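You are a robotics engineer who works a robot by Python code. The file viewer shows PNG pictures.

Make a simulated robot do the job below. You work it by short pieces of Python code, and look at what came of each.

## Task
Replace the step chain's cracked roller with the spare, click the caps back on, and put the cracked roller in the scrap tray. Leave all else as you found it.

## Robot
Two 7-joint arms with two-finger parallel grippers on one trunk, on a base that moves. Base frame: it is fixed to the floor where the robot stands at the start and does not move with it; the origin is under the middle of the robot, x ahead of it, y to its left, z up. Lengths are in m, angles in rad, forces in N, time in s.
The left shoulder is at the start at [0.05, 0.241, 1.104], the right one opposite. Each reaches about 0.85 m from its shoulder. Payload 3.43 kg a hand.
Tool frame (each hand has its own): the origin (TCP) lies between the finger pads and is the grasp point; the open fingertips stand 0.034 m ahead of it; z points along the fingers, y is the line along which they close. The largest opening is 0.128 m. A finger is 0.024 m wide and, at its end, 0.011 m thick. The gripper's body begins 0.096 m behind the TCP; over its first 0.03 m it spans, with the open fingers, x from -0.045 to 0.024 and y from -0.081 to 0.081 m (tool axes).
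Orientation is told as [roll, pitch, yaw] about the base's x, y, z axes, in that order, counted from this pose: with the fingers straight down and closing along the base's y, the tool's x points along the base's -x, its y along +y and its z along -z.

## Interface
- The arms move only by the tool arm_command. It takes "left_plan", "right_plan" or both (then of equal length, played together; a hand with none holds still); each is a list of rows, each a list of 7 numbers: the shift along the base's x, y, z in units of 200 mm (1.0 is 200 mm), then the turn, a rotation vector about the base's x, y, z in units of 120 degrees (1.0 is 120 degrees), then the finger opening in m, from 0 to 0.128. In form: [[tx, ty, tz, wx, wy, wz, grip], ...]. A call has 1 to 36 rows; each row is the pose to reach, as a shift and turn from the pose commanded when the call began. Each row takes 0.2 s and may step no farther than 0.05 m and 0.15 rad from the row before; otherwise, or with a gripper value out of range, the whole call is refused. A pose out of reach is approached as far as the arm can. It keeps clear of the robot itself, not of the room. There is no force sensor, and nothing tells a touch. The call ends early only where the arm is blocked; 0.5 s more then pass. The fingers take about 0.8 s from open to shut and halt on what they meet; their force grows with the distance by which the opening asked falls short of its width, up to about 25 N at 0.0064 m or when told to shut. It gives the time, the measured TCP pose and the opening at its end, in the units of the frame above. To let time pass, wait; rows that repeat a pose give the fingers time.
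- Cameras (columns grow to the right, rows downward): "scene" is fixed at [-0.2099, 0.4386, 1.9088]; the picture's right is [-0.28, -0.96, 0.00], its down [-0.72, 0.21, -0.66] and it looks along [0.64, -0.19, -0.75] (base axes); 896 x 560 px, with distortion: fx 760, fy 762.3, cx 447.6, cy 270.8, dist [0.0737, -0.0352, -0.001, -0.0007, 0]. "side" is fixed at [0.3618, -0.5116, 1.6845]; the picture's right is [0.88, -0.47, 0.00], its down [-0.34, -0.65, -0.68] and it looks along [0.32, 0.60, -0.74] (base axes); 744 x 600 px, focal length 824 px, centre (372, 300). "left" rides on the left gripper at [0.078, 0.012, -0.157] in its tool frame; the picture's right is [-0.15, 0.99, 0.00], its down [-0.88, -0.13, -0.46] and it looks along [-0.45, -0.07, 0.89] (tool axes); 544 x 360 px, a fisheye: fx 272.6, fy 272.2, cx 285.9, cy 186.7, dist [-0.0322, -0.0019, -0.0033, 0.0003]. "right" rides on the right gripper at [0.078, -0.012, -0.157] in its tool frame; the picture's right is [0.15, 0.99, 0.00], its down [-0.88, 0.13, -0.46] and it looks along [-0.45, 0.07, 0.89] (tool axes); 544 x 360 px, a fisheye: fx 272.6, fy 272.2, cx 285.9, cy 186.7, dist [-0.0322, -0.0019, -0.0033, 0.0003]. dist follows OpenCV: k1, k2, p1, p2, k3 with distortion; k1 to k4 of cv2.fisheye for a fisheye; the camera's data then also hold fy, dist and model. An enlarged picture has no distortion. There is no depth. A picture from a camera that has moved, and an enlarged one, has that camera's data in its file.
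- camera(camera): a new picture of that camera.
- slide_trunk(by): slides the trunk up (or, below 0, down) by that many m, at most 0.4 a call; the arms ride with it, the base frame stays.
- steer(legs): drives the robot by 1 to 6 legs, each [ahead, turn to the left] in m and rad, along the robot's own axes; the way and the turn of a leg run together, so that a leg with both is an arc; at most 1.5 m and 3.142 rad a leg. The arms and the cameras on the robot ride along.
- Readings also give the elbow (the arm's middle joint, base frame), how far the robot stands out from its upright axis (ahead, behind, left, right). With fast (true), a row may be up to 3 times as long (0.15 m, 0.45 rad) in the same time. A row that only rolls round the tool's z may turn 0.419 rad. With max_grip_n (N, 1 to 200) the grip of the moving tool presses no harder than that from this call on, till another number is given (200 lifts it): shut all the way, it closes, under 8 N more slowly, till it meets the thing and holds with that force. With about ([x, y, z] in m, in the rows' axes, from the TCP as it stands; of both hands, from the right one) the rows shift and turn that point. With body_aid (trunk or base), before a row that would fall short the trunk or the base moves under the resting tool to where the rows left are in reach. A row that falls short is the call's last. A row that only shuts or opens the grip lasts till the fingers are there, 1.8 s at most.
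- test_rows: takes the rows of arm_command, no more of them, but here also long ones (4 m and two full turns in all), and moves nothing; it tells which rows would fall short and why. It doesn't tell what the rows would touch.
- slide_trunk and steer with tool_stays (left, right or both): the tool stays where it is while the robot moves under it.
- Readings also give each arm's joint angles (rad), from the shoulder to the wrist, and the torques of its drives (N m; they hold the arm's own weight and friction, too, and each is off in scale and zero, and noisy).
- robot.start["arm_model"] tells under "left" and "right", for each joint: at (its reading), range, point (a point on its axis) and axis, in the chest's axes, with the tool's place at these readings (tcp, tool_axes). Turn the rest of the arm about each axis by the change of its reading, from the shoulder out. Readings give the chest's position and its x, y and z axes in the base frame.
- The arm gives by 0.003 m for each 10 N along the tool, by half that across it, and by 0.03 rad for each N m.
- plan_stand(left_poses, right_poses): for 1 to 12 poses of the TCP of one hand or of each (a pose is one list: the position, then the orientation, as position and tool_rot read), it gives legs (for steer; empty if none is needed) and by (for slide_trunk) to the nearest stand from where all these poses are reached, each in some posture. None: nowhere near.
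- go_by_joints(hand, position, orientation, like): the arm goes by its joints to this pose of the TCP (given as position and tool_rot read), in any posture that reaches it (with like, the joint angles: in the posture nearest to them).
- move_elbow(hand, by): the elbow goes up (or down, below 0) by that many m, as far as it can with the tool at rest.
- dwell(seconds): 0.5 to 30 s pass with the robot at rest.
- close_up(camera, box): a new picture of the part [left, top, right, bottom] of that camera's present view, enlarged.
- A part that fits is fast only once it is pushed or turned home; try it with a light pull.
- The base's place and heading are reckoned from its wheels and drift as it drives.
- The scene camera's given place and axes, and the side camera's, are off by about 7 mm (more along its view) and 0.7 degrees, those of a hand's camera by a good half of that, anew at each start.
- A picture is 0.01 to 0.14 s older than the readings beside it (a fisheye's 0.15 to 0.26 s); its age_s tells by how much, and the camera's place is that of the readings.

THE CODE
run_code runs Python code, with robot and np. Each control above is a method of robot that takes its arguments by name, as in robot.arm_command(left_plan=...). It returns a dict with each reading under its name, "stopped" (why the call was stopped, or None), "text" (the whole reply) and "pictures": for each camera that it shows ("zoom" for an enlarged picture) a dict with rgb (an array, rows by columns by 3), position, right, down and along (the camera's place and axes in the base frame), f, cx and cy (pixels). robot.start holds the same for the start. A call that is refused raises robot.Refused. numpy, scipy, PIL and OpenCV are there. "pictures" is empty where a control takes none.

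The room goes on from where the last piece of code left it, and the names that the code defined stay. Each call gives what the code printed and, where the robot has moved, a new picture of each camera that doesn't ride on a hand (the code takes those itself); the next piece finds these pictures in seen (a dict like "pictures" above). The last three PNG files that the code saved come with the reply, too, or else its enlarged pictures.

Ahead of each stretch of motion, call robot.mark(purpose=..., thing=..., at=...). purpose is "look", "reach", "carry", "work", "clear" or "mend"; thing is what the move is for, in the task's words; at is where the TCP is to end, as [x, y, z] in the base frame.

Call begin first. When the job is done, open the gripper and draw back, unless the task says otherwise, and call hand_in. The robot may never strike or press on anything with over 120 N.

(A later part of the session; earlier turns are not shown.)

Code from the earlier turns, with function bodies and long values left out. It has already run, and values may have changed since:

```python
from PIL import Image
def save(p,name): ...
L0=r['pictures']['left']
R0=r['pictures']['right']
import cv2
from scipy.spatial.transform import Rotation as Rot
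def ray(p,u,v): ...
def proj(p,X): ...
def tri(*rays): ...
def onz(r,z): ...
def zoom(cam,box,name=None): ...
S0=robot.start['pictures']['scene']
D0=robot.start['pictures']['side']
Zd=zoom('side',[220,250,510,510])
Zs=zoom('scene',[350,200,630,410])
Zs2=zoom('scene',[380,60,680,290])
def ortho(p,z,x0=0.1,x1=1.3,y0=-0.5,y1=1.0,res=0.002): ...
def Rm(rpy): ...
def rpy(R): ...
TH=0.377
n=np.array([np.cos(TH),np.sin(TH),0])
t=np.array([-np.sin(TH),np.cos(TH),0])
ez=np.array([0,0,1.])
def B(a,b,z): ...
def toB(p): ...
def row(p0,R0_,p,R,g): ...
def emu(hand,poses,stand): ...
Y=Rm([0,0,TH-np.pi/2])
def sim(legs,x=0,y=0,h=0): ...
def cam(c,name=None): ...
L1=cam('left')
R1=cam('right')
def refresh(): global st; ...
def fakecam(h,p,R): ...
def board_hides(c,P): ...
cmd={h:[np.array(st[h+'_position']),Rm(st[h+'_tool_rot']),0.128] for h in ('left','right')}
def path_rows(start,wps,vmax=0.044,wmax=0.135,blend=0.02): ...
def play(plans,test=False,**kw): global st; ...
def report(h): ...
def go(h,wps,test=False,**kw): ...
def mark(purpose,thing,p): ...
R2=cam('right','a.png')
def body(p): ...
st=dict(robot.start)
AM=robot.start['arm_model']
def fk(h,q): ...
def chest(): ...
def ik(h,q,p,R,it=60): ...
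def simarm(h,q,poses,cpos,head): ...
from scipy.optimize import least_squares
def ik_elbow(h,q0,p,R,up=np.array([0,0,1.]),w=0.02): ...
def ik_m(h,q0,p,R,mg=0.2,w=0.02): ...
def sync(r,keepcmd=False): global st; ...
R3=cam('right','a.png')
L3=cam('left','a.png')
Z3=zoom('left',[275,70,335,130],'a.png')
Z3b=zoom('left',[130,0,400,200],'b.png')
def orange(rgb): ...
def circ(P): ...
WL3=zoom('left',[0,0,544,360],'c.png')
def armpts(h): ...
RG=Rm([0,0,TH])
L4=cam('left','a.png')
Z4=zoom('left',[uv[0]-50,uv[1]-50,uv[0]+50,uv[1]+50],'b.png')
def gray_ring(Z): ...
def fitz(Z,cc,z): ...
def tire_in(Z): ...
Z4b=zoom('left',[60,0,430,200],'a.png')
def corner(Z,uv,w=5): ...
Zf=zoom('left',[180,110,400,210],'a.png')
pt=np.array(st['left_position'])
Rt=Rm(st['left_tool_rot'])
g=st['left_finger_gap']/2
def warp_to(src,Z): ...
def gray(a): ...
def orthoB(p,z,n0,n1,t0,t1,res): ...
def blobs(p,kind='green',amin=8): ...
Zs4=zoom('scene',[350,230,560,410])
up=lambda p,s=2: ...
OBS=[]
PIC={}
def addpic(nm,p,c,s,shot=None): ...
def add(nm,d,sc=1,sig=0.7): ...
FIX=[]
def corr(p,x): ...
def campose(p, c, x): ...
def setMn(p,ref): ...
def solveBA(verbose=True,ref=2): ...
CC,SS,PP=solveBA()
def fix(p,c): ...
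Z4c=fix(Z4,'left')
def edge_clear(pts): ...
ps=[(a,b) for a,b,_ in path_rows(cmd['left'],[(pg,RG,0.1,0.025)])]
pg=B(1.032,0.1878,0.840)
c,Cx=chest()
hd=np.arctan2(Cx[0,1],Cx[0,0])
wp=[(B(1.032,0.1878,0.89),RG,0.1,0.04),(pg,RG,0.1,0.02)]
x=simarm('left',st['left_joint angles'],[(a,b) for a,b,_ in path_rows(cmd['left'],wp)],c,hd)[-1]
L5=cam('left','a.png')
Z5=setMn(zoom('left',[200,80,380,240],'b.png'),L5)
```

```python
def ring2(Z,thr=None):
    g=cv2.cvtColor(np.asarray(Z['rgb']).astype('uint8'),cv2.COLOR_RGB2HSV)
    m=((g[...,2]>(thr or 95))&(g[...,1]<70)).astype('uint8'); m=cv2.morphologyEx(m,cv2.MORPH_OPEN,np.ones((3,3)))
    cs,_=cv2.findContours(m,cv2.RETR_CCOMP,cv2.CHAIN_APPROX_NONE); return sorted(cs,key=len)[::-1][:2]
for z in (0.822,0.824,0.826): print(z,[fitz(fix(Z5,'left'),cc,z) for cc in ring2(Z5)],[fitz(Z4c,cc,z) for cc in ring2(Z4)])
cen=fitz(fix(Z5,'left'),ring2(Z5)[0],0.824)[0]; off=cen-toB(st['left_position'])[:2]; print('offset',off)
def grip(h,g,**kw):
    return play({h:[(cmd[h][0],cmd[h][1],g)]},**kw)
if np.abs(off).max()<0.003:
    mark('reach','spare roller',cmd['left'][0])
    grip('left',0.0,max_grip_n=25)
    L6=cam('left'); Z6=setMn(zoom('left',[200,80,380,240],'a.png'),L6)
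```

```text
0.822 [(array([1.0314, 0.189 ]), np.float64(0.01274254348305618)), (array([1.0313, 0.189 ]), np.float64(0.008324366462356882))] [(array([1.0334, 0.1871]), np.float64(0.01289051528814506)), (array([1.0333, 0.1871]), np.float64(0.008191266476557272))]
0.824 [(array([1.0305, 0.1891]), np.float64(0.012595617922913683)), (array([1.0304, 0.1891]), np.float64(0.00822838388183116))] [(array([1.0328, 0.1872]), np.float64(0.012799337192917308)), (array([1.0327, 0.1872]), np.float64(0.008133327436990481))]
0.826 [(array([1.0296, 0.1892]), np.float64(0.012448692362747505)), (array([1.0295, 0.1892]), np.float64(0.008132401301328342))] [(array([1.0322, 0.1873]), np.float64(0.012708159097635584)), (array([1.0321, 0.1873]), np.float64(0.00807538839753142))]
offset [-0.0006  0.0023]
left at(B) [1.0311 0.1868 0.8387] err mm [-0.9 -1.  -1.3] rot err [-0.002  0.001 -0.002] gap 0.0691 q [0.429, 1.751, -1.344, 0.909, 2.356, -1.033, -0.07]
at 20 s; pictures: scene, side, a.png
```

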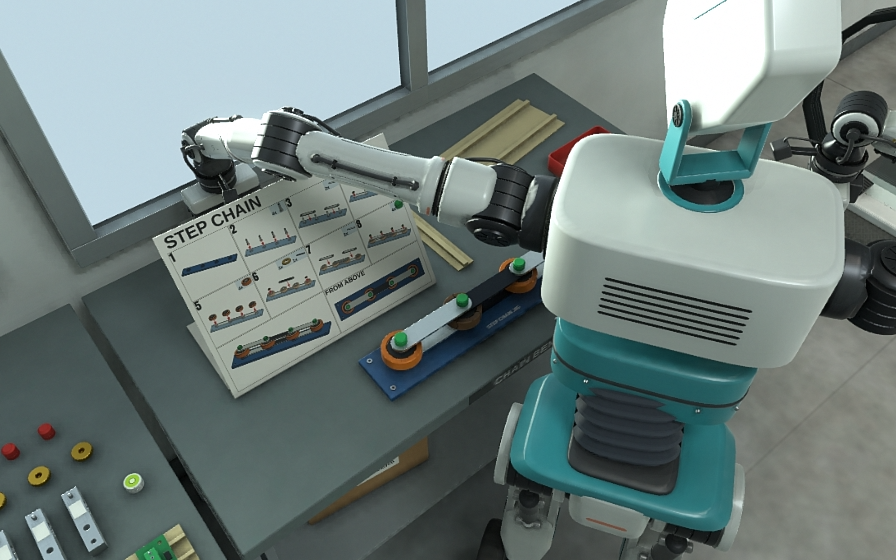

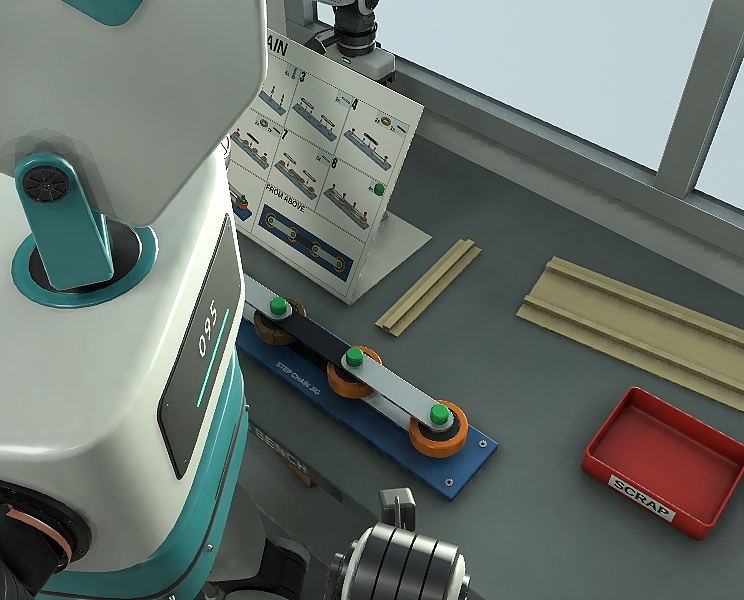

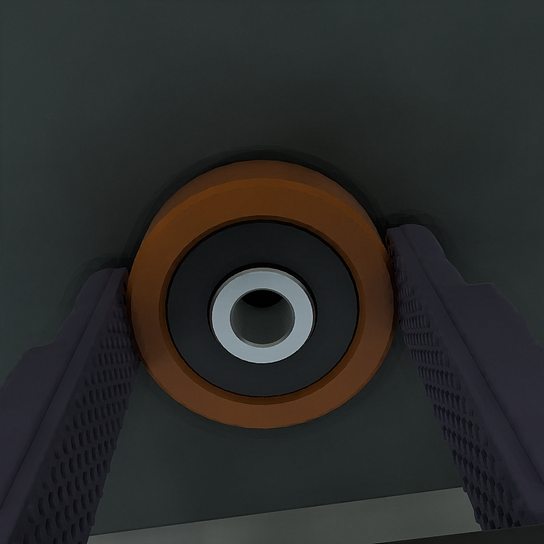

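```python
ax=np.array(list(st['robot x, y, heading'][:2])+[0]); c,Cx=chest(); hd=np.arctan2(Cx[0,1],Cx[0,0])
TURN=0.385-hd; print(TURN)
Rb=Rot.from_euler('z',-TURN).as_matrix()
def pre(p,R): return ax+Rb@(p-ax),Rb@R
for sb,yaw in [((0.60,0.30,1.10),TH),((0.60,0.30,1.10),TH+0.5),((0.55,0.33,1.06),TH+0.5)]:
    p1,R1_=pre(B(*sb),Rm([0,0,yaw]))
    wp=[(B(1.032,0.1878,0.87),RG,0,0.02),(B(1.032,0.1878,1.10),RG,0),(B(1.0,0.17,1.145),RG,0),(B(0.88,0.03,1.145),Rm([0,0,TH+(yaw-TURN-TH)*0.55]),0),(p1,R1_,0)]
    ps=path_rows(cmd['left'],wp); o=simarm('left',st['left_joint angles'],[(a,b) for a,b,_ in ps],c,hd)
    print(sb,toB(p1),len(ps),o[-1][0],max(x[1] for x in o),min(edge_clear(x[2]) for x in o))
    ps2=path_rows([B(*sb),Rm([0,0,yaw]),0],[(B(0.619,-0.04,0.95),Rm([0,0,TH-0.3]),0),(B(0.619,-0.04,0.87),Rm([0,0,TH-0.3]),0)])
    o2=simarm('left',o[-1][0],[(a,b) for a,b,_ in ps2],c,0.385); print('   pin2',o2[-1][0],max(x[1] for x in o2),toB(o2[-1][2][3]))
```

```text
0.9838470222665752
(0.6, 0.3, 1.1) [ 0.8115 -0.147   1.1   ] 18 [ 0.2051  2.3973 -0.2163  2.0534  2.3361 -1.2826  0.1749] 2.659735178471743e-06 0.08492932152541212
   pin2 [-1.1519  2.5656  0.9889  2.1605  1.5685 -1.0215  1.3823] 0.07771127863510854 [0.5894 0.2775 1.283 ]
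(0.6, 0.3, 1.1) [ 0.8115 -0.147   1.1   ] 18 [ 0.1673  2.5157 -0.2703  2.0535  2.4396 -1.1966  0.5781] 2.631685603611215e-06 0.08492932152541212
   pin2 [-1.1519  2.5656  0.9889  2.1605  1.5685 -1.0215  1.3823] 0.07771127863510854 [0.5894 0.2775 1.283 ]
(0.55, 0.33, 1.06) [ 0.8088 -0.0887  1.06  ] 17 [ 0.344   2.4772 -0.5316  2.1867  2.3027 -1.1251  0.5256] 2.742649076110146e-06 0.08503507619945812
   pin2 [-1.1519  2.5656  0.9889  2.1605  1.5685 -1.0215  1.3823] 0.07771127933106668 [0.5894 0.2775 1.283 ]
at 20 s; pictures: none, as the robot has not moved
```

```python
def testposes(h,poses,f=None):
    rows=[row(cmd[h][0],cmd[h][1],*(f(p,R) if f else (p,R)),0.05) for p,R in poses]
    return robot.test_rows(**{h+'_plan':rows})['text']
for TURN in (0.385-hd,0.47-hd):
    Rb=Rot.from_euler('z',-TURN).as_matrix()
    print(TURN,testposes('right',[(B(0.623,-0.307,0.95),Y),(B(0.617,0.094,0.95),Y),(B(0.617,0.094,0.90),Y),(B(0.617,0.027,0.89),Y),(B(0.617,0.027,0.95),Y)],pre))
    YR=Rm([0,0,TH+0.175])
    print(testposes('right',[(B(0.623,-0.24,0.95),Y),(B(0.93,-0.29,0.90),YR),(B(0.93,-0.29,0.85),YR),(B(0.93,-0.29,0.9),YR),(B(0.94,-0.36,0.85),YR),(B(0.95,-0.43,0.85),YR)],pre))
wp=[(B(1.032,0.1878,0.86),RG,0,0.02),(B(1.032,0.1878,1.0),RG,0),(B(1.025,0.1878,1.14),RG,0)]
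print(go('left',wp,test=True))
mark('carry','spare roller',wp[-1][0]); go('left',wp)
L7=cam('left','a.png')
```

```text
0.9838470222665752 right hand would fall short: row 2, 3, 4 (row 2: the arm would meet the robot's body; short by 0.037 m and 0.0 rad; another posture of the arm reaches the last pose; with body_aid the robot looks for a place from which the rows are in reach)
right hand would fall short: row 5, 6 (row 5: joint 7 at its end (1 is at the shoulder); short by 0.017 m and 0.0 rad; the last pose is in reach with the trunk moved by -0.1 m; with body_aid the robot looks for a place from which the rows are in reach)
1.0688470222665751 right hand would fall short: row 2, 3 (row 2: the arm would meet the robot's body; short by 0.008 m and 0.0 rad; another posture of the arm reaches the last pose; with body_aid the robot looks for a place from which the rows are in reach)
right hand would fall short: row 6 (row 6: joint 7 at its end (1 is at the shoulder); short by 0.048 m and 0.0 rad; another posture of the arm reaches the last pose; with body_aid the robot looks for a place from which the rows are in reach)
every row is in reach
left at(B) [1.0234 0.1867 1.1383] err mm [-1.6 -1.1 -1.7] rot err [ 0.     0.002 -0.002] gap 0.0691 q [0.225, 2.159, -0.836, 0.778, 2.351, -1.641, -0.108]
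at 22 s; pictures: scene, side, a.png
```

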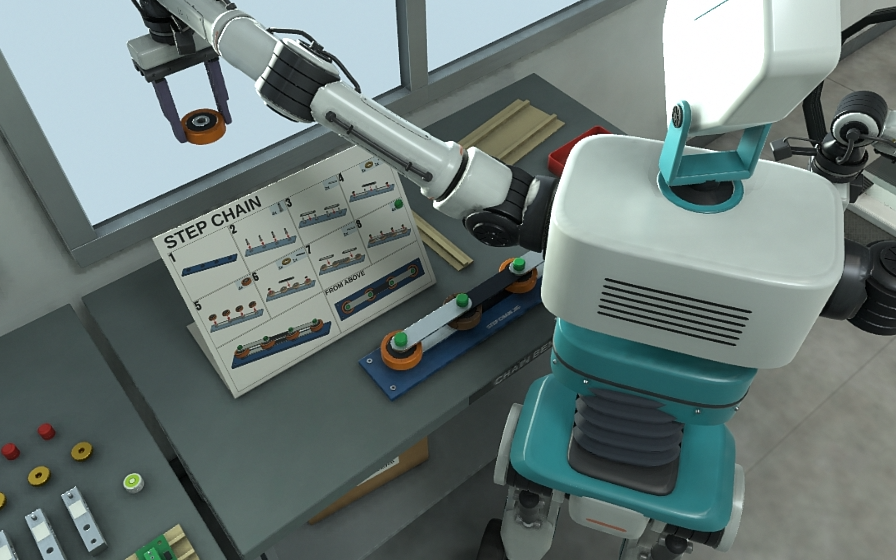

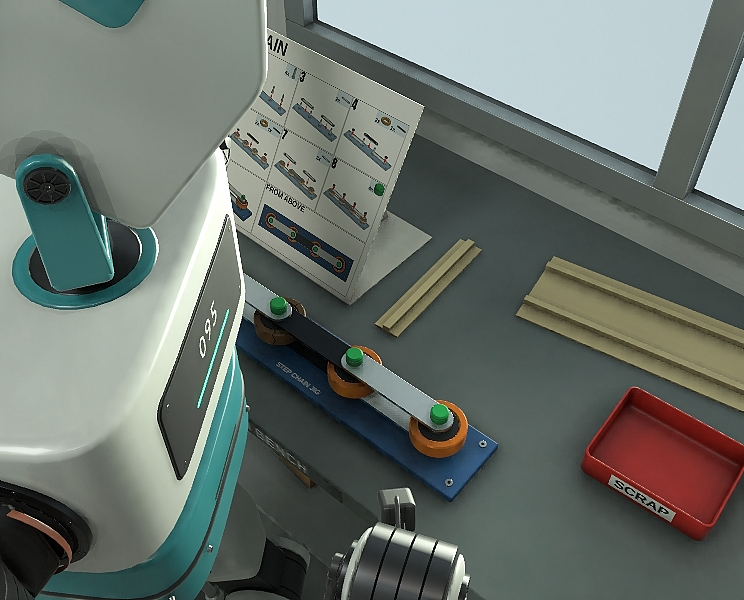

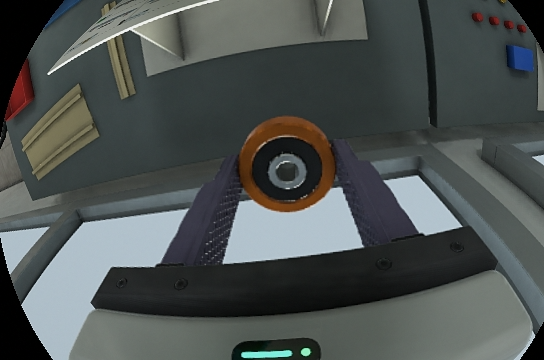

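```python
c,Cx=chest(); hd=np.arctan2(Cx[0,1],Cx[0,0])
def swivel(h,q,dz):
    q=np.array(q,float); p,R,pts,_=fk(h,q); z0=pts[3][2]; rg=np.array(AM[h]['range'])
    for k in range(600):
        pp,RR,pts,axs=fk(h,q)
        if abs(pts[3][2]-z0)>=abs(dz): break
        J=np.array([np.r_[np.cross(a,pp-o),a] for a,o in zip(axs,pts)]).T
        v=np.linalg.svd(J)[2][-1]
        if (fk(h,q+1e-4*v)[2][3][2]-pts[3][2])*dz<0: v=-v
        q2,_=ik(h,q+0.02*v,p,R,5)
        if (q2<=rg[:,0]+.02).any() or (q2>=rg[:,1]-.02).any(): break
        q=q2
    return q
PARK=B(0.785,-0.295,0.84)
RP=Rm([0,0,TH-0.9])
wp=[(B(0.93,-0.13,1.14),Rm([0,0,TH-0.5]),0),(B(0.80,-0.28,1.05),RP,0),(B(0.785,-0.295,0.92),RP,0),(PARK,RP,0,0.02)]
ps=[(a,b) for a,b,_ in path_rows(cmd['left'],wp)]
for dz in (0,-0.04,-0.07,-0.10):
    q=swivel('left',st['left_joint angles'],dz) if dz else np.array(st['left_joint angles'])
    o=simarm('left',q,ps,c,hd); print(dz,q,'->',o[-1][0],round(max(x[1] for x in o),4),round(min(edge_clear(x[2]) for x in o),3),toB(o[-1][2][3]))
```

```text
0 [ 0.225  2.159 -0.836  0.778  2.351 -1.641 -0.108] -> [-0.9459  2.5656  0.2322  1.8825  2.0331 -0.5882  0.7597] 0.0 0.214 [ 0.7827 -0.1202  1.3207]
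-0.04 [ 0.4699  2.017  -0.5822  0.778   1.9015 -1.8042 -0.0057] -> [-0.9887  2.4502  0.3493  1.8825  1.884  -0.7032  0.8378] 0.0 0.198 [ 0.7993 -0.0959  1.3009]
-0.07 [ 0.6206  1.9115 -0.4217  0.7781  1.6102 -1.926   0.0181] -> [-1.0328  2.3717  0.4436  1.8825  1.7974 -0.7878  0.8723] 0.0 0.185 [ 0.8092 -0.0797  1.2845]
-0.1 [ 0.6853  1.8621 -0.3504  0.7781  1.4774 -1.9811  0.0166] -> [-1.0328  2.3717  0.4436  1.8825  1.7974 -0.7878  0.8723] 0.0 0.185 [ 0.8092 -0.0797  1.2845]
at 22 s; pictures: none, as the robot has not moved
```

```python
RP=Rm([0,0,TH-1.2]); PARK=B(0.785,-0.295,0.8395)
wp=[(B(0.95,-0.10,1.14),Rm([0,0,TH-0.55]),0),(B(0.85,-0.245,1.10),Rm([0,0,TH-0.9]),0),(B(0.795,-0.29,1.0),Rm([0,0,TH-1.15]),0),(B(0.785,-0.295,0.90),RP,0),(B(0.785,-0.295,0.86),RP,0),(PARK,RP,0,0.012)]
rows=path_rows(cmd['left'],wp); print(len(rows),play({'left':rows},test=True))
for q in rows: print(toB(q[0]),toB(q[0]+q[1]@np.array([0,0.1,-0.096])),toB(q[0]+q[1]@np.array([0.107,0,-0.14])))
```

```text
20 every row is in reach
[1.0196 0.167  1.14  ] [1.0236 0.2669 1.236 ] [0.9127 0.1713 1.28  ]
[1.0087 0.1254 1.14  ] [1.0206 0.2247 1.236 ] [0.9025 0.1381 1.28  ]
[0.9979 0.0838 1.14  ] [1.0176 0.1819 1.236 ] [0.893 0.105 1.28 ]
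[0.9871 0.0423 1.14  ] [1.0145 0.1384 1.236 ] [0.8842 0.0716 1.28  ]
[0.9762 0.0007 1.14  ] [1.0112 0.0943 1.236 ] [0.876  0.0381 1.28  ]
[ 0.9654 -0.0409  1.14  ] [1.0077 0.0497 1.236 ] [0.8685 0.0044 1.28  ]
[ 0.9546 -0.0825  1.14  ] [1.0039 0.0044 1.236 ] [ 0.8615 -0.0297  1.28  ]
[ 0.9362 -0.12    1.1345] [ 0.9925 -0.0373  1.2305] [ 0.8478 -0.0597  1.2745]
[ 0.9124 -0.1545  1.125 ] [ 0.9754 -0.0768  1.221 ] [ 0.8293 -0.0871  1.265 ]
[ 0.8886 -0.189   1.1155] [ 0.9579 -0.1168  1.2115] [ 0.8114 -0.1149  1.2555]
[ 0.8648 -0.2235  1.1059] [ 0.9398 -0.1573  1.2019] [ 0.7941 -0.1432  1.2459]
[ 0.8428 -0.2509  1.0868] [ 0.9231 -0.1914  1.1828] [ 0.779  -0.165   1.2268]
[ 0.8235 -0.2667  1.0518] [ 0.9087 -0.2144  1.1478] [ 0.7675 -0.1755  1.1918]
[ 0.8042 -0.2825  1.0168] [ 0.8937 -0.2378  1.1128] [ 0.7565 -0.1867  1.1568]
[ 0.7928 -0.2911  0.9777] [ 0.8845 -0.2513  1.0737] [ 0.7502 -0.193   1.1177]
[ 0.7885 -0.2932  0.935 ] [ 0.8811 -0.2554  1.031 ] [ 0.748  -0.1942  1.075 ]
[ 0.785  -0.295   0.8923] [ 0.8782 -0.2588  0.9883] [ 0.7462 -0.1953  1.0323]
[ 0.785  -0.295   0.8571] [ 0.8782 -0.2588  0.9531] [ 0.7462 -0.1953  0.9971]
[ 0.785  -0.295   0.8454] [ 0.8782 -0.2588  0.9414] [ 0.7462 -0.1953  0.9854]
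[ 0.785  -0.295   0.8395] [ 0.8782 -0.2588  0.9355] [ 0.7462 -0.1953  0.9795]
at 22 s; pictures: scene, side
```

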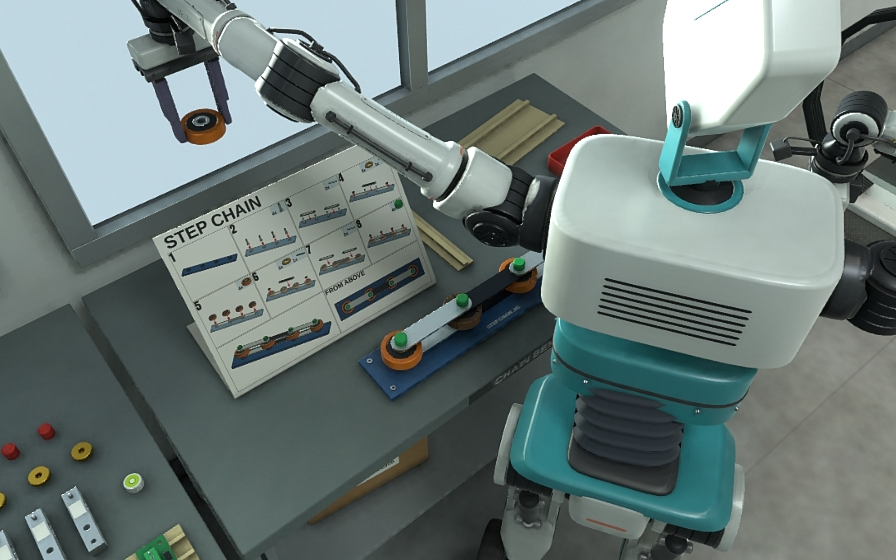

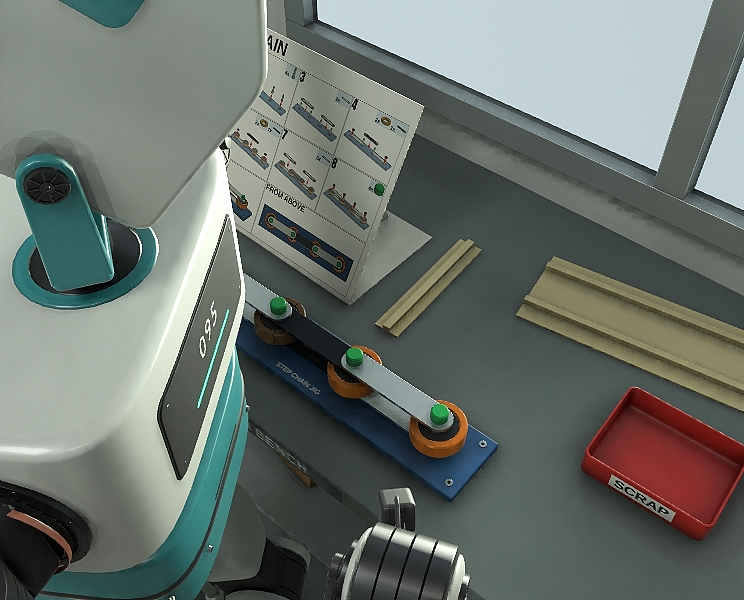

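```python
mark('carry','spare roller',PARK); play({'left':rows}); print(toB(st['left_elbow']),st['left_joint torques'])
L8=cam('left','a.png'); zoom('side',[400,280,620,460],'b.png')
```

```text
left at(B) [ 0.7852 -0.2932  0.8404] err mm [0.2 1.8 0.9] rot err [ 0.001  0.004 -0.002] gap 0.0691 q [-1.012, 2.395, 0.412, 1.883, 1.831, -0.766, 0.555]
[ 0.8043 -0.0832  1.2898] [12.03, 2.14, 3.89, -2.32, 0.09, -0.05, 0.06]
at 27 s; pictures: scene, side, a.png, b.png
```

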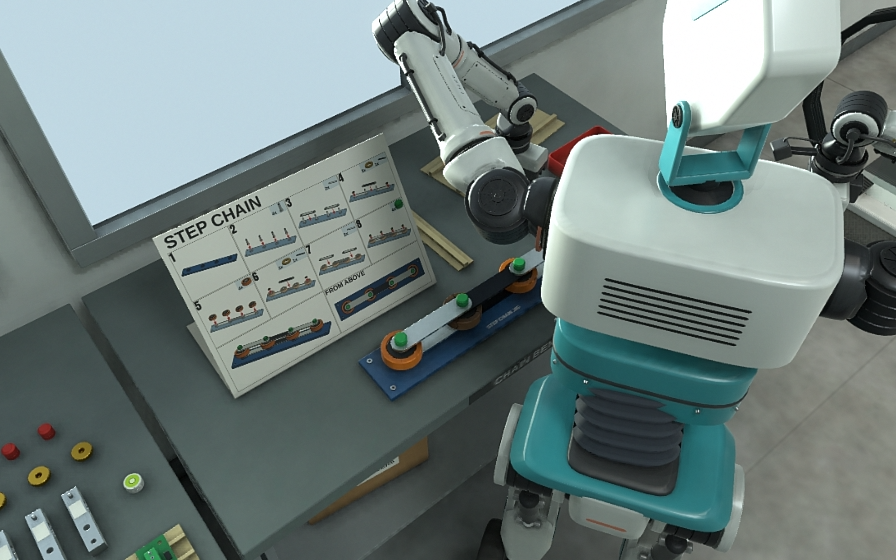

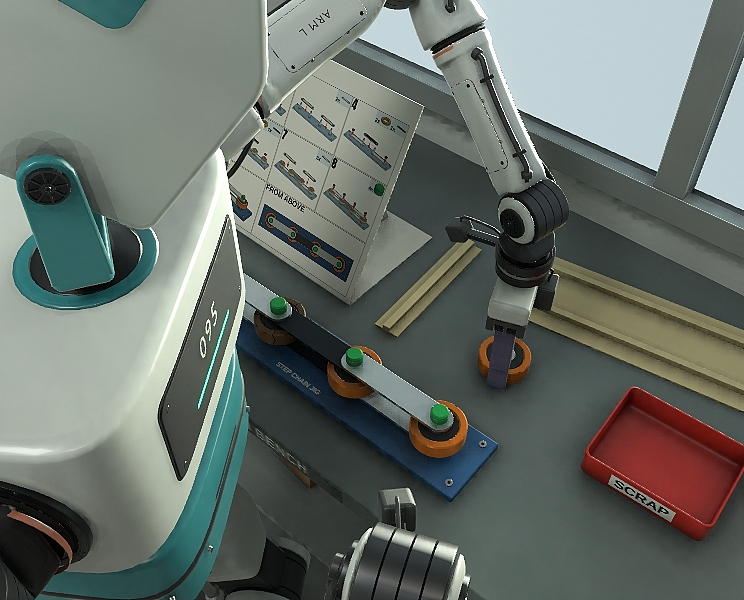

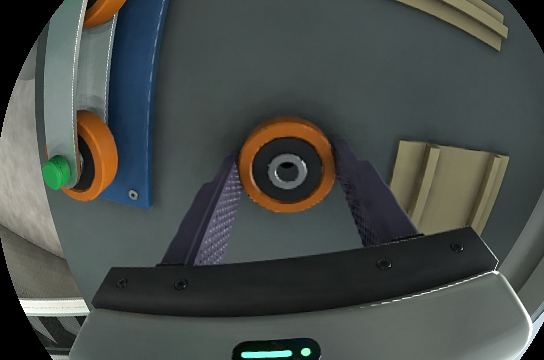

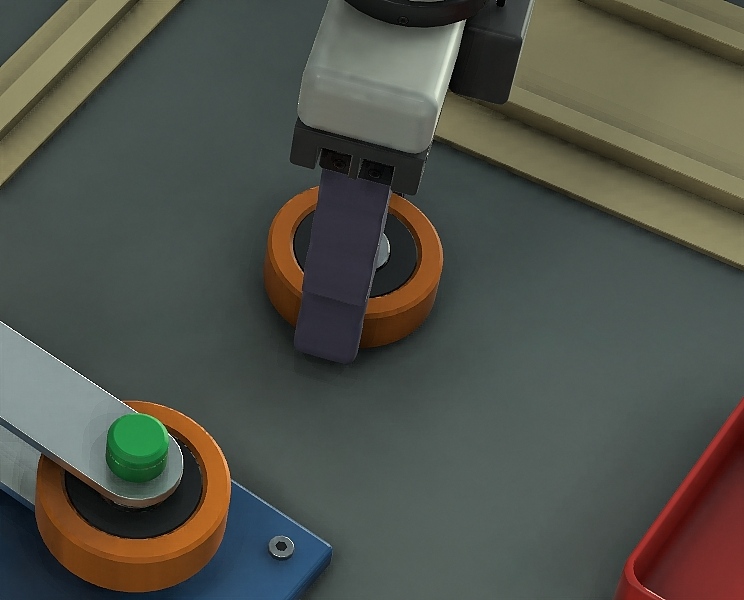

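```python
Z8=setMn(zoom('left',[30,100,170,220],'a.png'),L8); Z8b=setMn(zoom('left',[380,120,520,250],'b.png'),L8)
ax=np.array(list(st['robot x, y, heading'][:2])+[0]); c,Cx=chest(); hd=np.arctan2(Cx[0,1],Cx[0,0])
YR=Rm([0,0,TH+0.175-np.pi])
def mk(head,dn=0,dt=0):
    Rb=Rot.from_euler('z',hd-head).as_matrix()
    return lambda p,R:(ax+Rb@(p-ax-B(dn,dt,0)),Rb@R)
for head,dn,dt in [(0.44,0,0),(0.48,0,0),(0.52,0,0),(0.48,0.02,-0.01)]:
    f=mk(head,dn,dt); print(head,dn,dt)
    print('  R',testposes('right',[(B(0.623,-0.307,0.95),Y),(B(0.619,-0.04,0.95),Y),(B(0.619,-0.04,0.86),Y),(B(0.619,-0.04,0.95),Y),(B(0.623,-0.24,0.95),Y),(B(0.93,-0.29,0.90),YR),(B(0.932,-0.29,0.84),YR),(B(0.93,-0.29,0.9),YR),(B(0.943,-0.355,0.9),YR),(B(0.943,-0.355,0.84),YR)],f))
    print('  L',testposes('left',[(cmd['left'][0]+[0,0,0.1],cmd['left'][1])]+[f(*a) for a in [(B(0.617,0.094,0.95),Y),(B(0.617,0.094,0.90),Y),(B(0.618,0.027,0.95),Y),(B(0.618,0.027,0.89),Y),(B(0.619,-0.04,0.9),Y)]]))
```

```text
0.44 0 0
  R every row is in reach
  L left hand would fall short: row 5, 6 (row 5: joint 1, 2 at its end (1 is at the shoulder); short by 0.031 m and 0.0 rad; another posture of the arm reaches the last pose; with body_aid the robot looks for a place from which the rows are in reach)
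0.48 0 0
  R every row is in reach
  L left hand would fall short: row 5, 6 (row 5: joint 1, 2 at its end (1 is at the shoulder); short by 0.06 m and 0.0 rad; another posture of the arm reaches the last pose; with body_aid the robot looks for a place from which the rows are in reach)
0.52 0 0
  R every row is in reach
  L left hand would fall short: row 4, 5, 6 (row 4: joint 1, 2 at its end (1 is at the shoulder); short by 0.03 m and 0.0 rad; another posture of the arm reaches the last pose; with body_aid the robot looks for a place from which the rows are in reach)
0.48 0.02 -0.01
  R every row is in reach
  L left hand would fall short: row 5, 6 (row 5: joint 1, 2 at its end (1 is at the shoulder); short by 0.031 m and 0.0 rad; another posture of the arm reaches the last pose; with body_aid the robot looks for a place from which the rows are in reach)
at 27 s; pictures: scene, side, a.png, b.png
```

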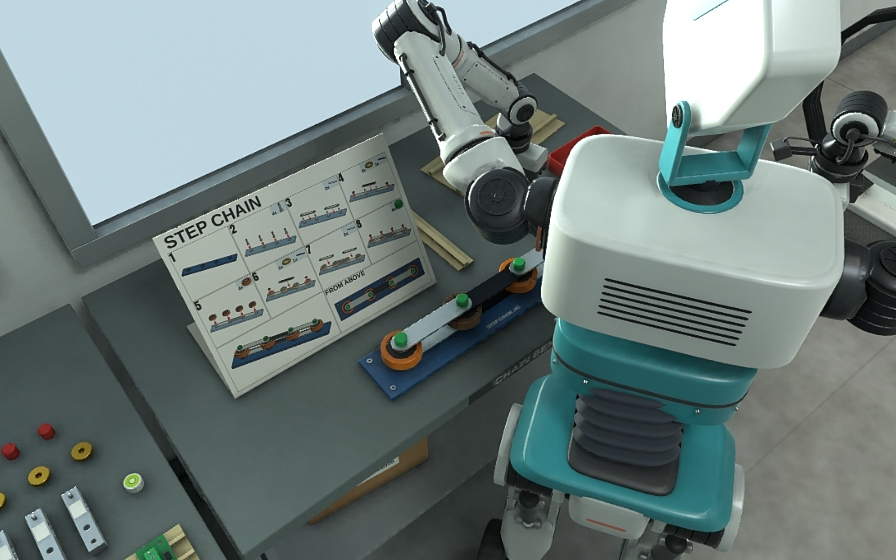

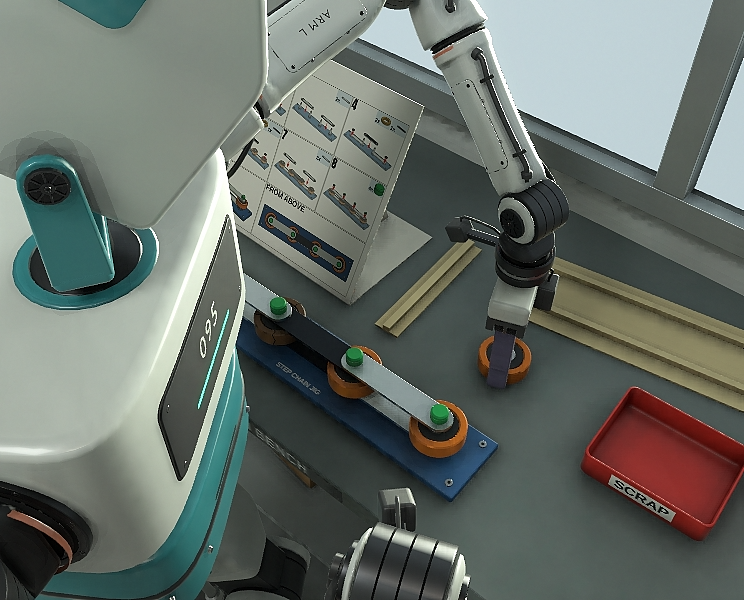

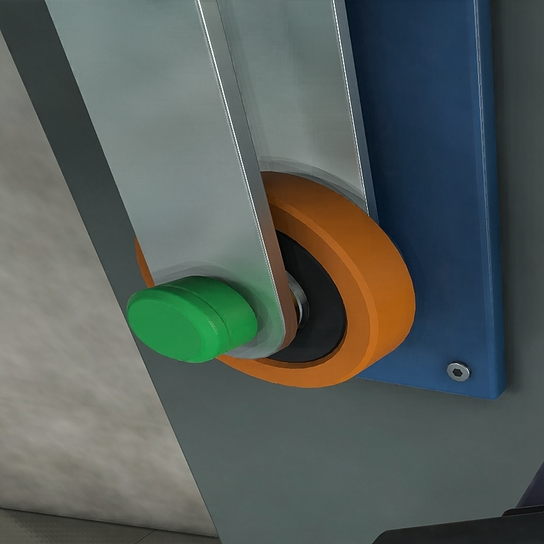

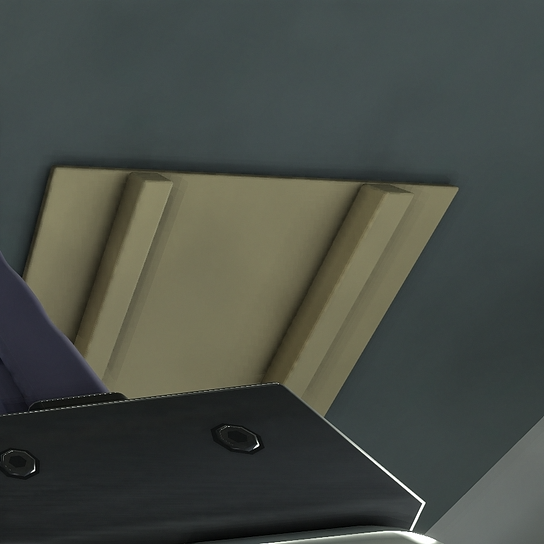

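```python
HEAD=0.46; f=mk(HEAD); c,Cx=chest(); RzH=Rot.from_euler('z',HEAD).as_matrix()
def ikz(h,q0,p,R,ze):
    rg=np.array(AM[h]['range'])
    def f_(q):
        pp,RR,pts,_=fk(h,q); return np.r_[(p-pp)*10,Rot.from_matrix(R@RR.T).as_rotvec()*3,0.3*(ze-pts[3][2])]
    return least_squares(f_,q0,bounds=(rg[:,0]+.1,rg[:,1]-.1)).x
qb=ikz('left',[1.6,1.0,-1.45,2.3,1.7,-1.65,-0.5],RzH.T@(B(0.617,0.094,0.98)-c),RzH.T@Y,0.03); print(qb)
for A_ in [(0.60,0.16,1.0),(0.56,0.24,1.0),(0.62,0.19,1.03)]:
    pa,Ra=f(B(*A_),Rm([0,0,TH-1.0]))
    ps=path_rows(cmd['left'],[(cmd['left'][0]+[0,0,0.06],RP,0.1),(pa,Ra,0.05)])
    o=simarm('left',st['left_joint angles'],[(a,b) for a,b,_ in ps],c,hd); qa=o[-1][0]
    print(A_,toB(pa),qa,round(max(x[1] for x in o),4))
    print([np.round(toB(RzH@fk('left',qa+s*(qb-qa))[0]+c),2).tolist() for s in np.linspace(0,1,7)])
```

```text
[ 1.7213  0.9137 -1.6104  2.2543  1.6924 -1.5745 -0.3149]
(0.6, 0.16, 1.0) [ 0.686  -0.2547  1.    ] [-0.5278  2.2516  0.5748  2.2968  1.9853 -1.1548 -0.0789] 0.0
[[0.6, 0.16, 1.0], [0.6, 0.23, 1.01], [0.59, 0.24, 1.0], [0.59, 0.2, 0.98], [0.6, 0.15, 0.97], [0.61, 0.1, 0.97], [0.62, 0.09, 0.98]]
(0.56, 0.24, 1.0) [ 0.7362 -0.1806  1.    ] [-0.093   1.8881  0.1782  2.3569  1.8518 -1.4041 -0.2773] 0.0
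[[0.56, 0.24, 1.0], [0.56, 0.23, 0.99], [0.57, 0.21, 0.98], [0.59, 0.16, 0.97], [0.6, 0.12, 0.97], [0.61, 0.1, 0.97], [0.62, 0.09, 0.98]]
(0.62, 0.19, 1.03) [ 0.722  -0.2574  1.03  ] [-0.4699  2.1938  0.5722  2.181   2.04   -1.2779 -0.2251] 0.0
[[0.62, 0.19, 1.03], [0.6, 0.25, 1.03], [0.59, 0.25, 1.01], [0.6, 0.21, 0.99], [0.61, 0.15, 0.98], [0.61, 0.1, 0.98], [0.62, 0.09, 0.98]]
at 27 s; pictures: none, as the robot has not moved
```

```python
pa,Ra=f(B(0.56,0.24,1.02),Rm([0,0,TH-1.0]))
mark('clear','spare roller',pa)
grip('left',0.095)
wp=[(cmd['left'][0]+[0,0,0.05],RP,0.095,0.035),(pa,Ra,0.05)]
print(go('left',wp,test=True)); go('left',wp)
mark('reach','caps',B(0.56,0.24,1.02))
sync(robot.steer(legs=[[0,(HEAD-hd)/1.025]])); print(st['text']); print(toB(st['left_position']),toB(st['right_position']))
```

```text
left at(B) [ 0.7852 -0.2933  0.8407] err mm [0.2 1.7 1.2] rot err [ 0.001  0.004 -0.002] gap 0.0952 q [-1.012, 2.395, 0.412, 1.883, 1.831, -0.766, 0.555]
every row is in reach
left at(B) [ 0.7357 -0.1793  1.021 ] err mm [-0.4  1.3  1. ] rot err [ 0.005 -0.006 -0.005] gap 0.0498 q [-0.066, 1.894, 0.232, 2.342, 1.908, -1.464, -0.286]
time_s: 32.8
left_position: [0.4476, 0.4231, 1.0203]
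left_tool_rot: [0.005, 0.0, -0.655]
left_finger_gap: 0.0498
left_joint angles: [-0.058, 1.885, 0.225, 2.344, 1.904, -1.466, -0.284]
left_joint torques: [4.22, 8.26, 4.68, -3.08, 0.12, -0.09, 0.07]
left_elbow: [0.1616, 0.5132, 1.2807]
right_position: [0.6895, -0.0523, 0.9912]
right_tool_rot: [0.002, -0.003, -1.156]
right_finger_gap: 0.0504
right_joint angles: [1.627, 0.977, -1.447, 2.339, -1.431, 1.672, -0.183]
right_joint torques: [9.07, -0.09, 5.63, -0.86, -0.06, -0.17, 0.09]
right_elbow: [0.7369, -0.3469, 1.1937]
trunk travel left (down, up): [-0.353, 0.048]
robot x, y, heading: [0.3102, -0.007, 0.43]
stands out: [0.384, 0.28, 0.606, 0.548]
chest position: [0.3164, -0.0046, 1.1825]
chest axes: [[0.909, 0.4169, 0.0], [-0.4169, 0.909, 0.0001], [0.0, -0.0001, 1.0]]
[0.5719 0.2286 1.0203] [ 0.6218 -0.3025  0.9912]
at 33 s; pictures: scene, side
```

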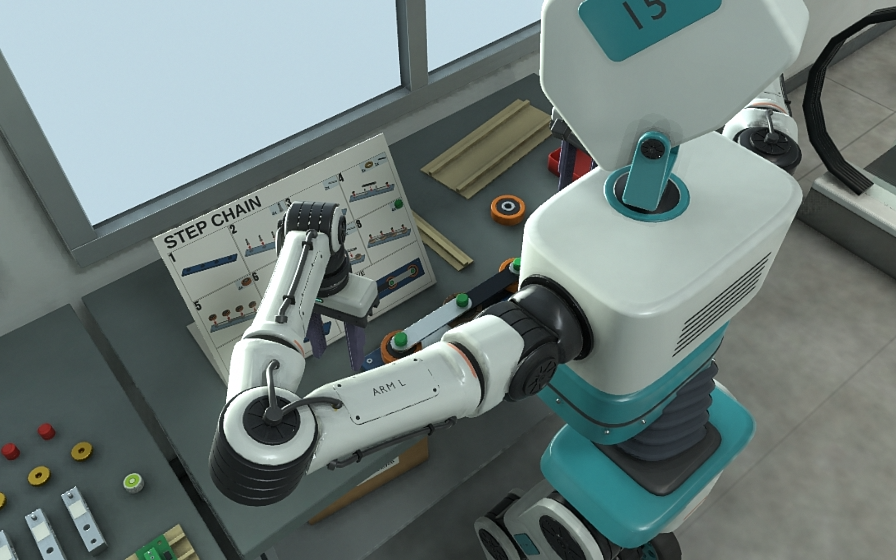

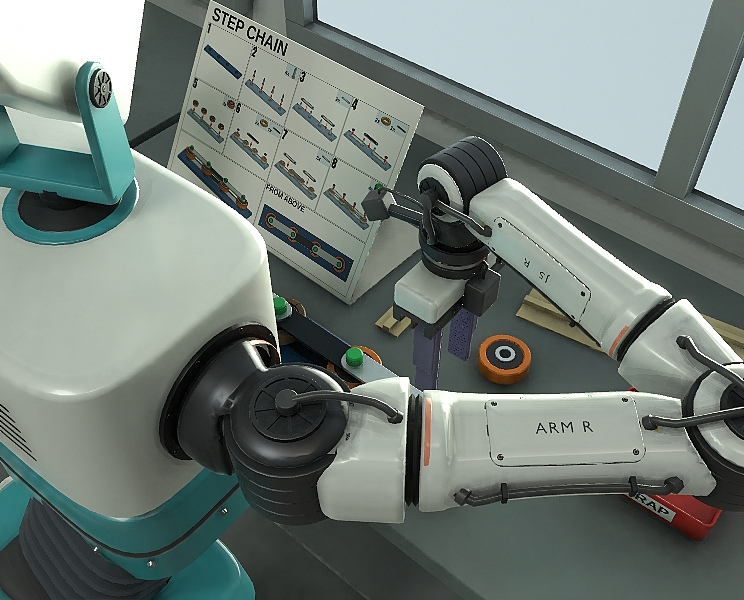

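```python
L9=cam('left'); R9=cam('right'); Image.fromarray(np.vstack([up(L9),up(R9)])).save('a.png')
print(testposes('right',[(B(0.623,-0.307,0.90),Y),(B(0.623,-0.307,0.95),Y),(B(0.619,-0.04,0.95),Y),(B(0.619,-0.035,0.855),Y),(B(0.619,-0.04,0.95),Y),(B(0.623,-0.24,0.95),Y),(B(0.93,-0.29,0.90),YR),(B(0.932,-0.29,0.84),YR),(B(0.93,-0.29,0.9),YR),(B(0.943,-0.355,0.9),YR),(B(0.943,-0.355,0.84),YR)]))
for nm,p,cn in (('L9',L9,'left'),('R9',R9,'right')):
    for b in blobs(p,amin=60): print(nm,b,toB(onz(ray(fix(p,cn),*b[0]),0.875)))
def zoomat(c,P,half,name=None,ref=None):
    ref=ref or cam(c); u=proj(ref,P); Z=setMn(zoom(c,[u[0]-half,u[1]-half,u[0]+half,u[1]+half],name),ref); return Z
Z9L=zoomat('left',B(0.617,0.094,0.87),45,'b.png',L9); Z9R=zoomat('right',B(0.623,-0.307,0.87),45,'c.png',R9)
```

```text
every row is in reach
L9 (array([277.1029, 225.4755]), np.int32(204)) [0.6144 0.0975 0.875 ]
R9 (array([309.0627,  15.8433]), np.int32(351)) [ 0.6194 -0.1711  0.875 ]
R9 (array([284.9383, 139.6173]), np.int32(324)) [ 0.6219 -0.3049  0.875 ]
at 33 s; pictures: scene, side, a.png, b.png, c.png
```

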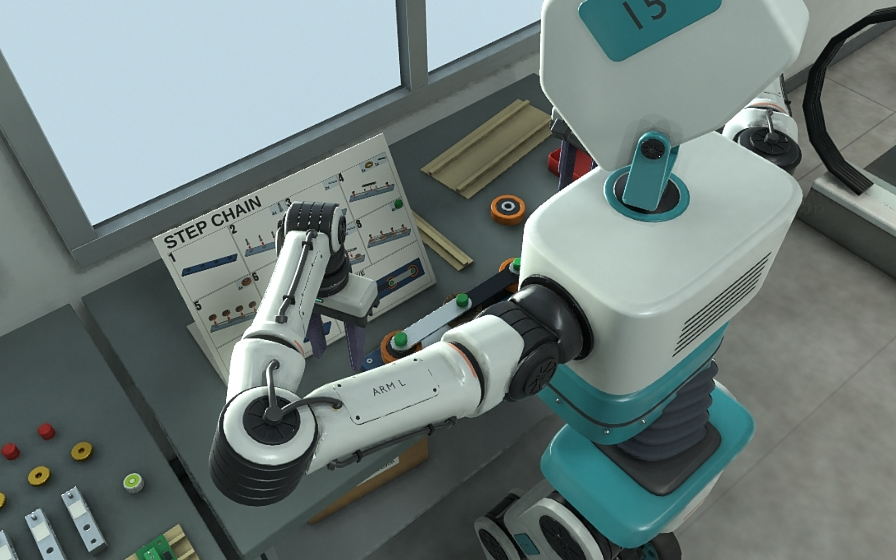

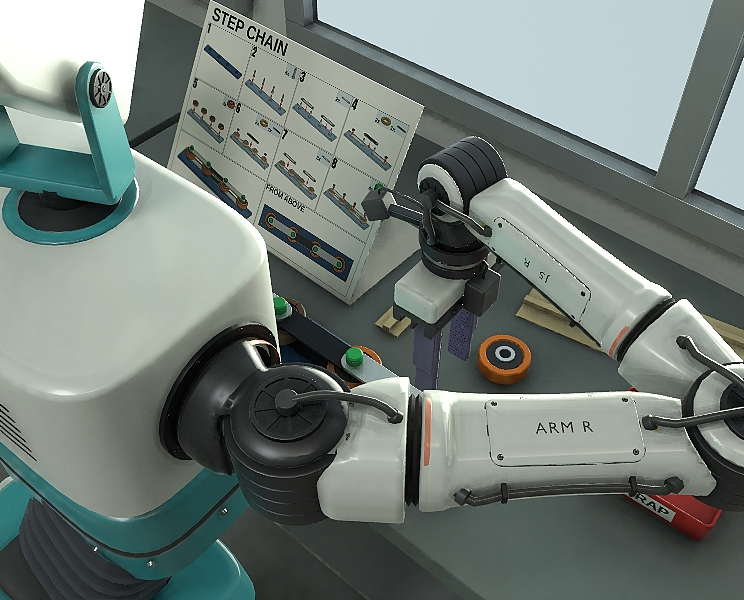

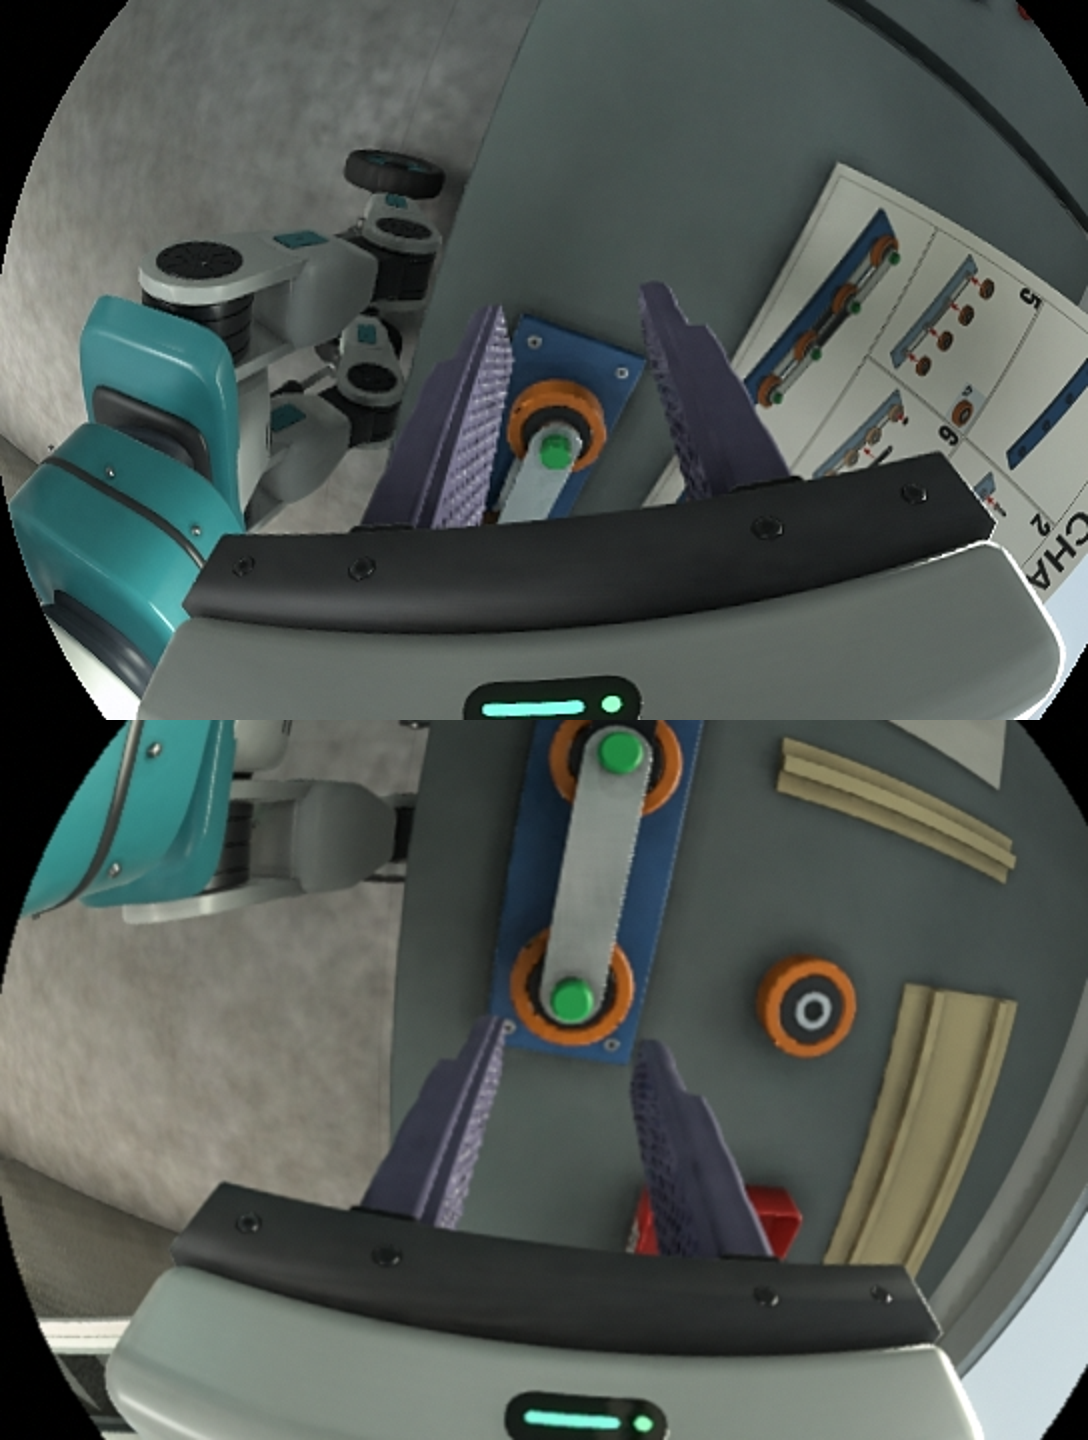

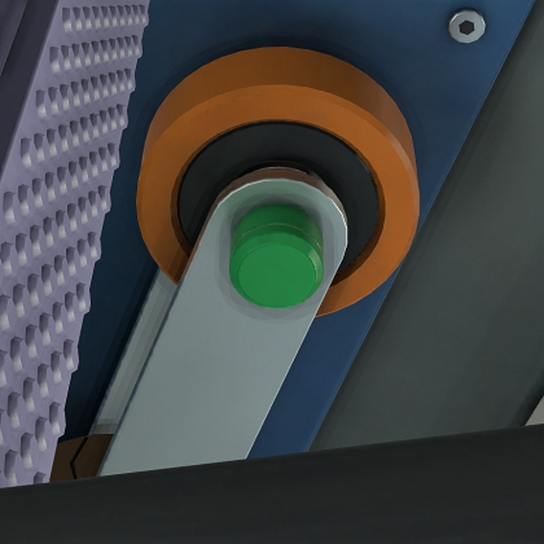

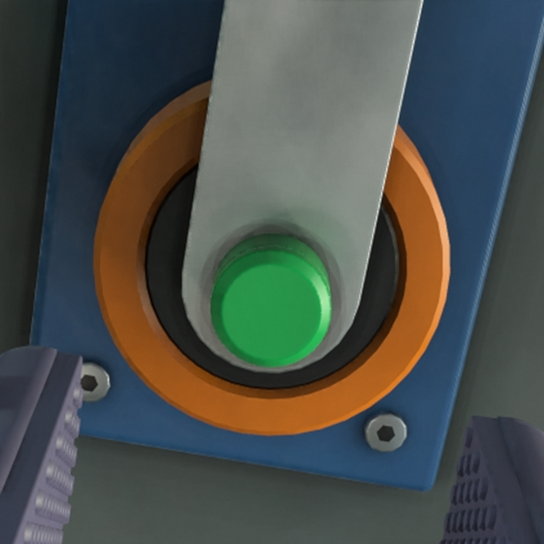

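```python
def greenmask(Z):
    hsv=cv2.cvtColor(cv2.GaussianBlur(np.asarray(Z['rgb']).astype('uint8'),(3,3),0),cv2.COLOR_RGB2HSV)
    return ((hsv[...,0]>52)&(hsv[...,0]<84)&(hsv[...,1]>105)&(hsv[...,2]>30)).astype('uint8')
def capcontour(Z,near):
    m=cv2.morphologyEx(greenmask(Z),cv2.MORPH_CLOSE,np.ones((7,7))); m=cv2.morphologyEx(m,cv2.MORPH_OPEN,np.ones((5,5)))
    cs,_=cv2.findContours(m,cv2.RETR_EXTERNAL,cv2.CHAIN_APPROX_NONE); cs=[c_ for c_ in cs if len(c_)>40]
    return min(cs,key=lambda c_:np.linalg.norm(c_[:,0].mean(0)-near))[:,0].astype(float)
ANG=np.linspace(0,2*np.pi,72,endpoint=False)
def ringpts(cn,ct,r,z): return (cn+r*np.cos(ANG))[:,None]*n+(ct+r*np.sin(ANG))[:,None]*t+z*ez
DIRS=np.stack([np.cos(ANG[::2]),np.sin(ANG[::2])],1)
def support(P): return (P@DIRS.T).max(0)
def capmodel(Z,cn,ct,r,z0,z1,ch=0.002):
    return proj(Z,np.vstack([ringpts(cn,ct,r,z0),ringpts(cn,ct,r,z1-ch),ringpts(cn,ct,r-ch,z1)]))
def views_fit(views,x0,free):
    data=[(Z,support(capcontour(Z,proj(Z,B(x0[0],x0[1],(x0[3]+x0[4])/2))))+0.5) for Z in views]
    def f_(v):
        x=np.array(x0,float); x[free]=v
        return np.concatenate([support(capmodel(Z,*x))-s for Z,s in data])
    s=least_squares(f_,np.array(x0)[free],x_scale=0.001,loss='soft_l1'); x=np.array(x0,float); x[free]=s.x; return x,np.sqrt((s.fun**2).mean())
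Z8c=fix(Z8,'left')
print(views_fit([Z8c],[0.6228,-0.3066,0.0115,0.865,0.885],[1,2,3,4]))
print(views_fit([Z8c,fix(Z9R,'right')],[0.6228,-0.3066,0.0115,0.865,0.885],[0,1,2,3,4]))
print(views_fit([fix(Z9L,'left')],[0.6144,0.0975,0.0115,0.865,0.885],[0,1,2]))
print(views_fit([fix(Z9R,'right')],[0.6228,-0.3066,0.0115,0.865,0.885],[0,1,2]))
def draw(Z,rings,name,sc=2,pts=()):
    im=np.array(Image.fromarray(np.asarray(Z['rgb']).astype('uint8')).resize((Z['rgb'].shape[1]*sc,Z['rgb'].shape[0]*sc),Image.BICUBIC))
    for rg in rings:
        for u in proj(Z,ringpts(*rg)): cv2.circle(im,(int(round(u[0]*sc+(sc-1)/2)),int(round(u[1]*sc+(sc-1)/2))),1,(255,255,0),-1)
    for P in pts:
        u=proj(Z,P); cv2.circle(im,(int(round(u[0]*sc+(sc-1)/2)),int(round(u[1]*sc+(sc-1)/2))),3,(255,0,255),-1)
    if name: Image.fromarray(im).save(name)
    return im
x,_=views_fit([Z8c],[0.6228,-0.3066,0.0115,0.865,0.885],[1,2,3,4])
draw(Z8c,[(x[0],x[1],x[2],x[3]),(x[0],x[1],x[2]-0.002,x[4]),(x[0],x[1],0.035,0.851),(x[0],x[1],0.035,0.834),(x[0],x[1],0.018,x[3]),(x[0],x[1],0.018,x[3]-0.005)],'a.png');
```

```text
(array([ 0.6228, -0.3031,  0.0104,  0.8591,  0.8786]), np.float64(3.013872694837766))
(array([ 0.6231, -0.3061,  0.0109,  0.8604,  0.879 ]), np.float64(6.130191798797353))
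(array([0.6162, 0.0964, 0.0095, 0.865 , 0.885 ]), np.float64(2.5996024245243685))
(array([ 0.6229, -0.305 ,  0.0103,  0.865 ,  0.885 ]), np.float64(1.7251333863633282))
at 33 s; pictures: a.png
```

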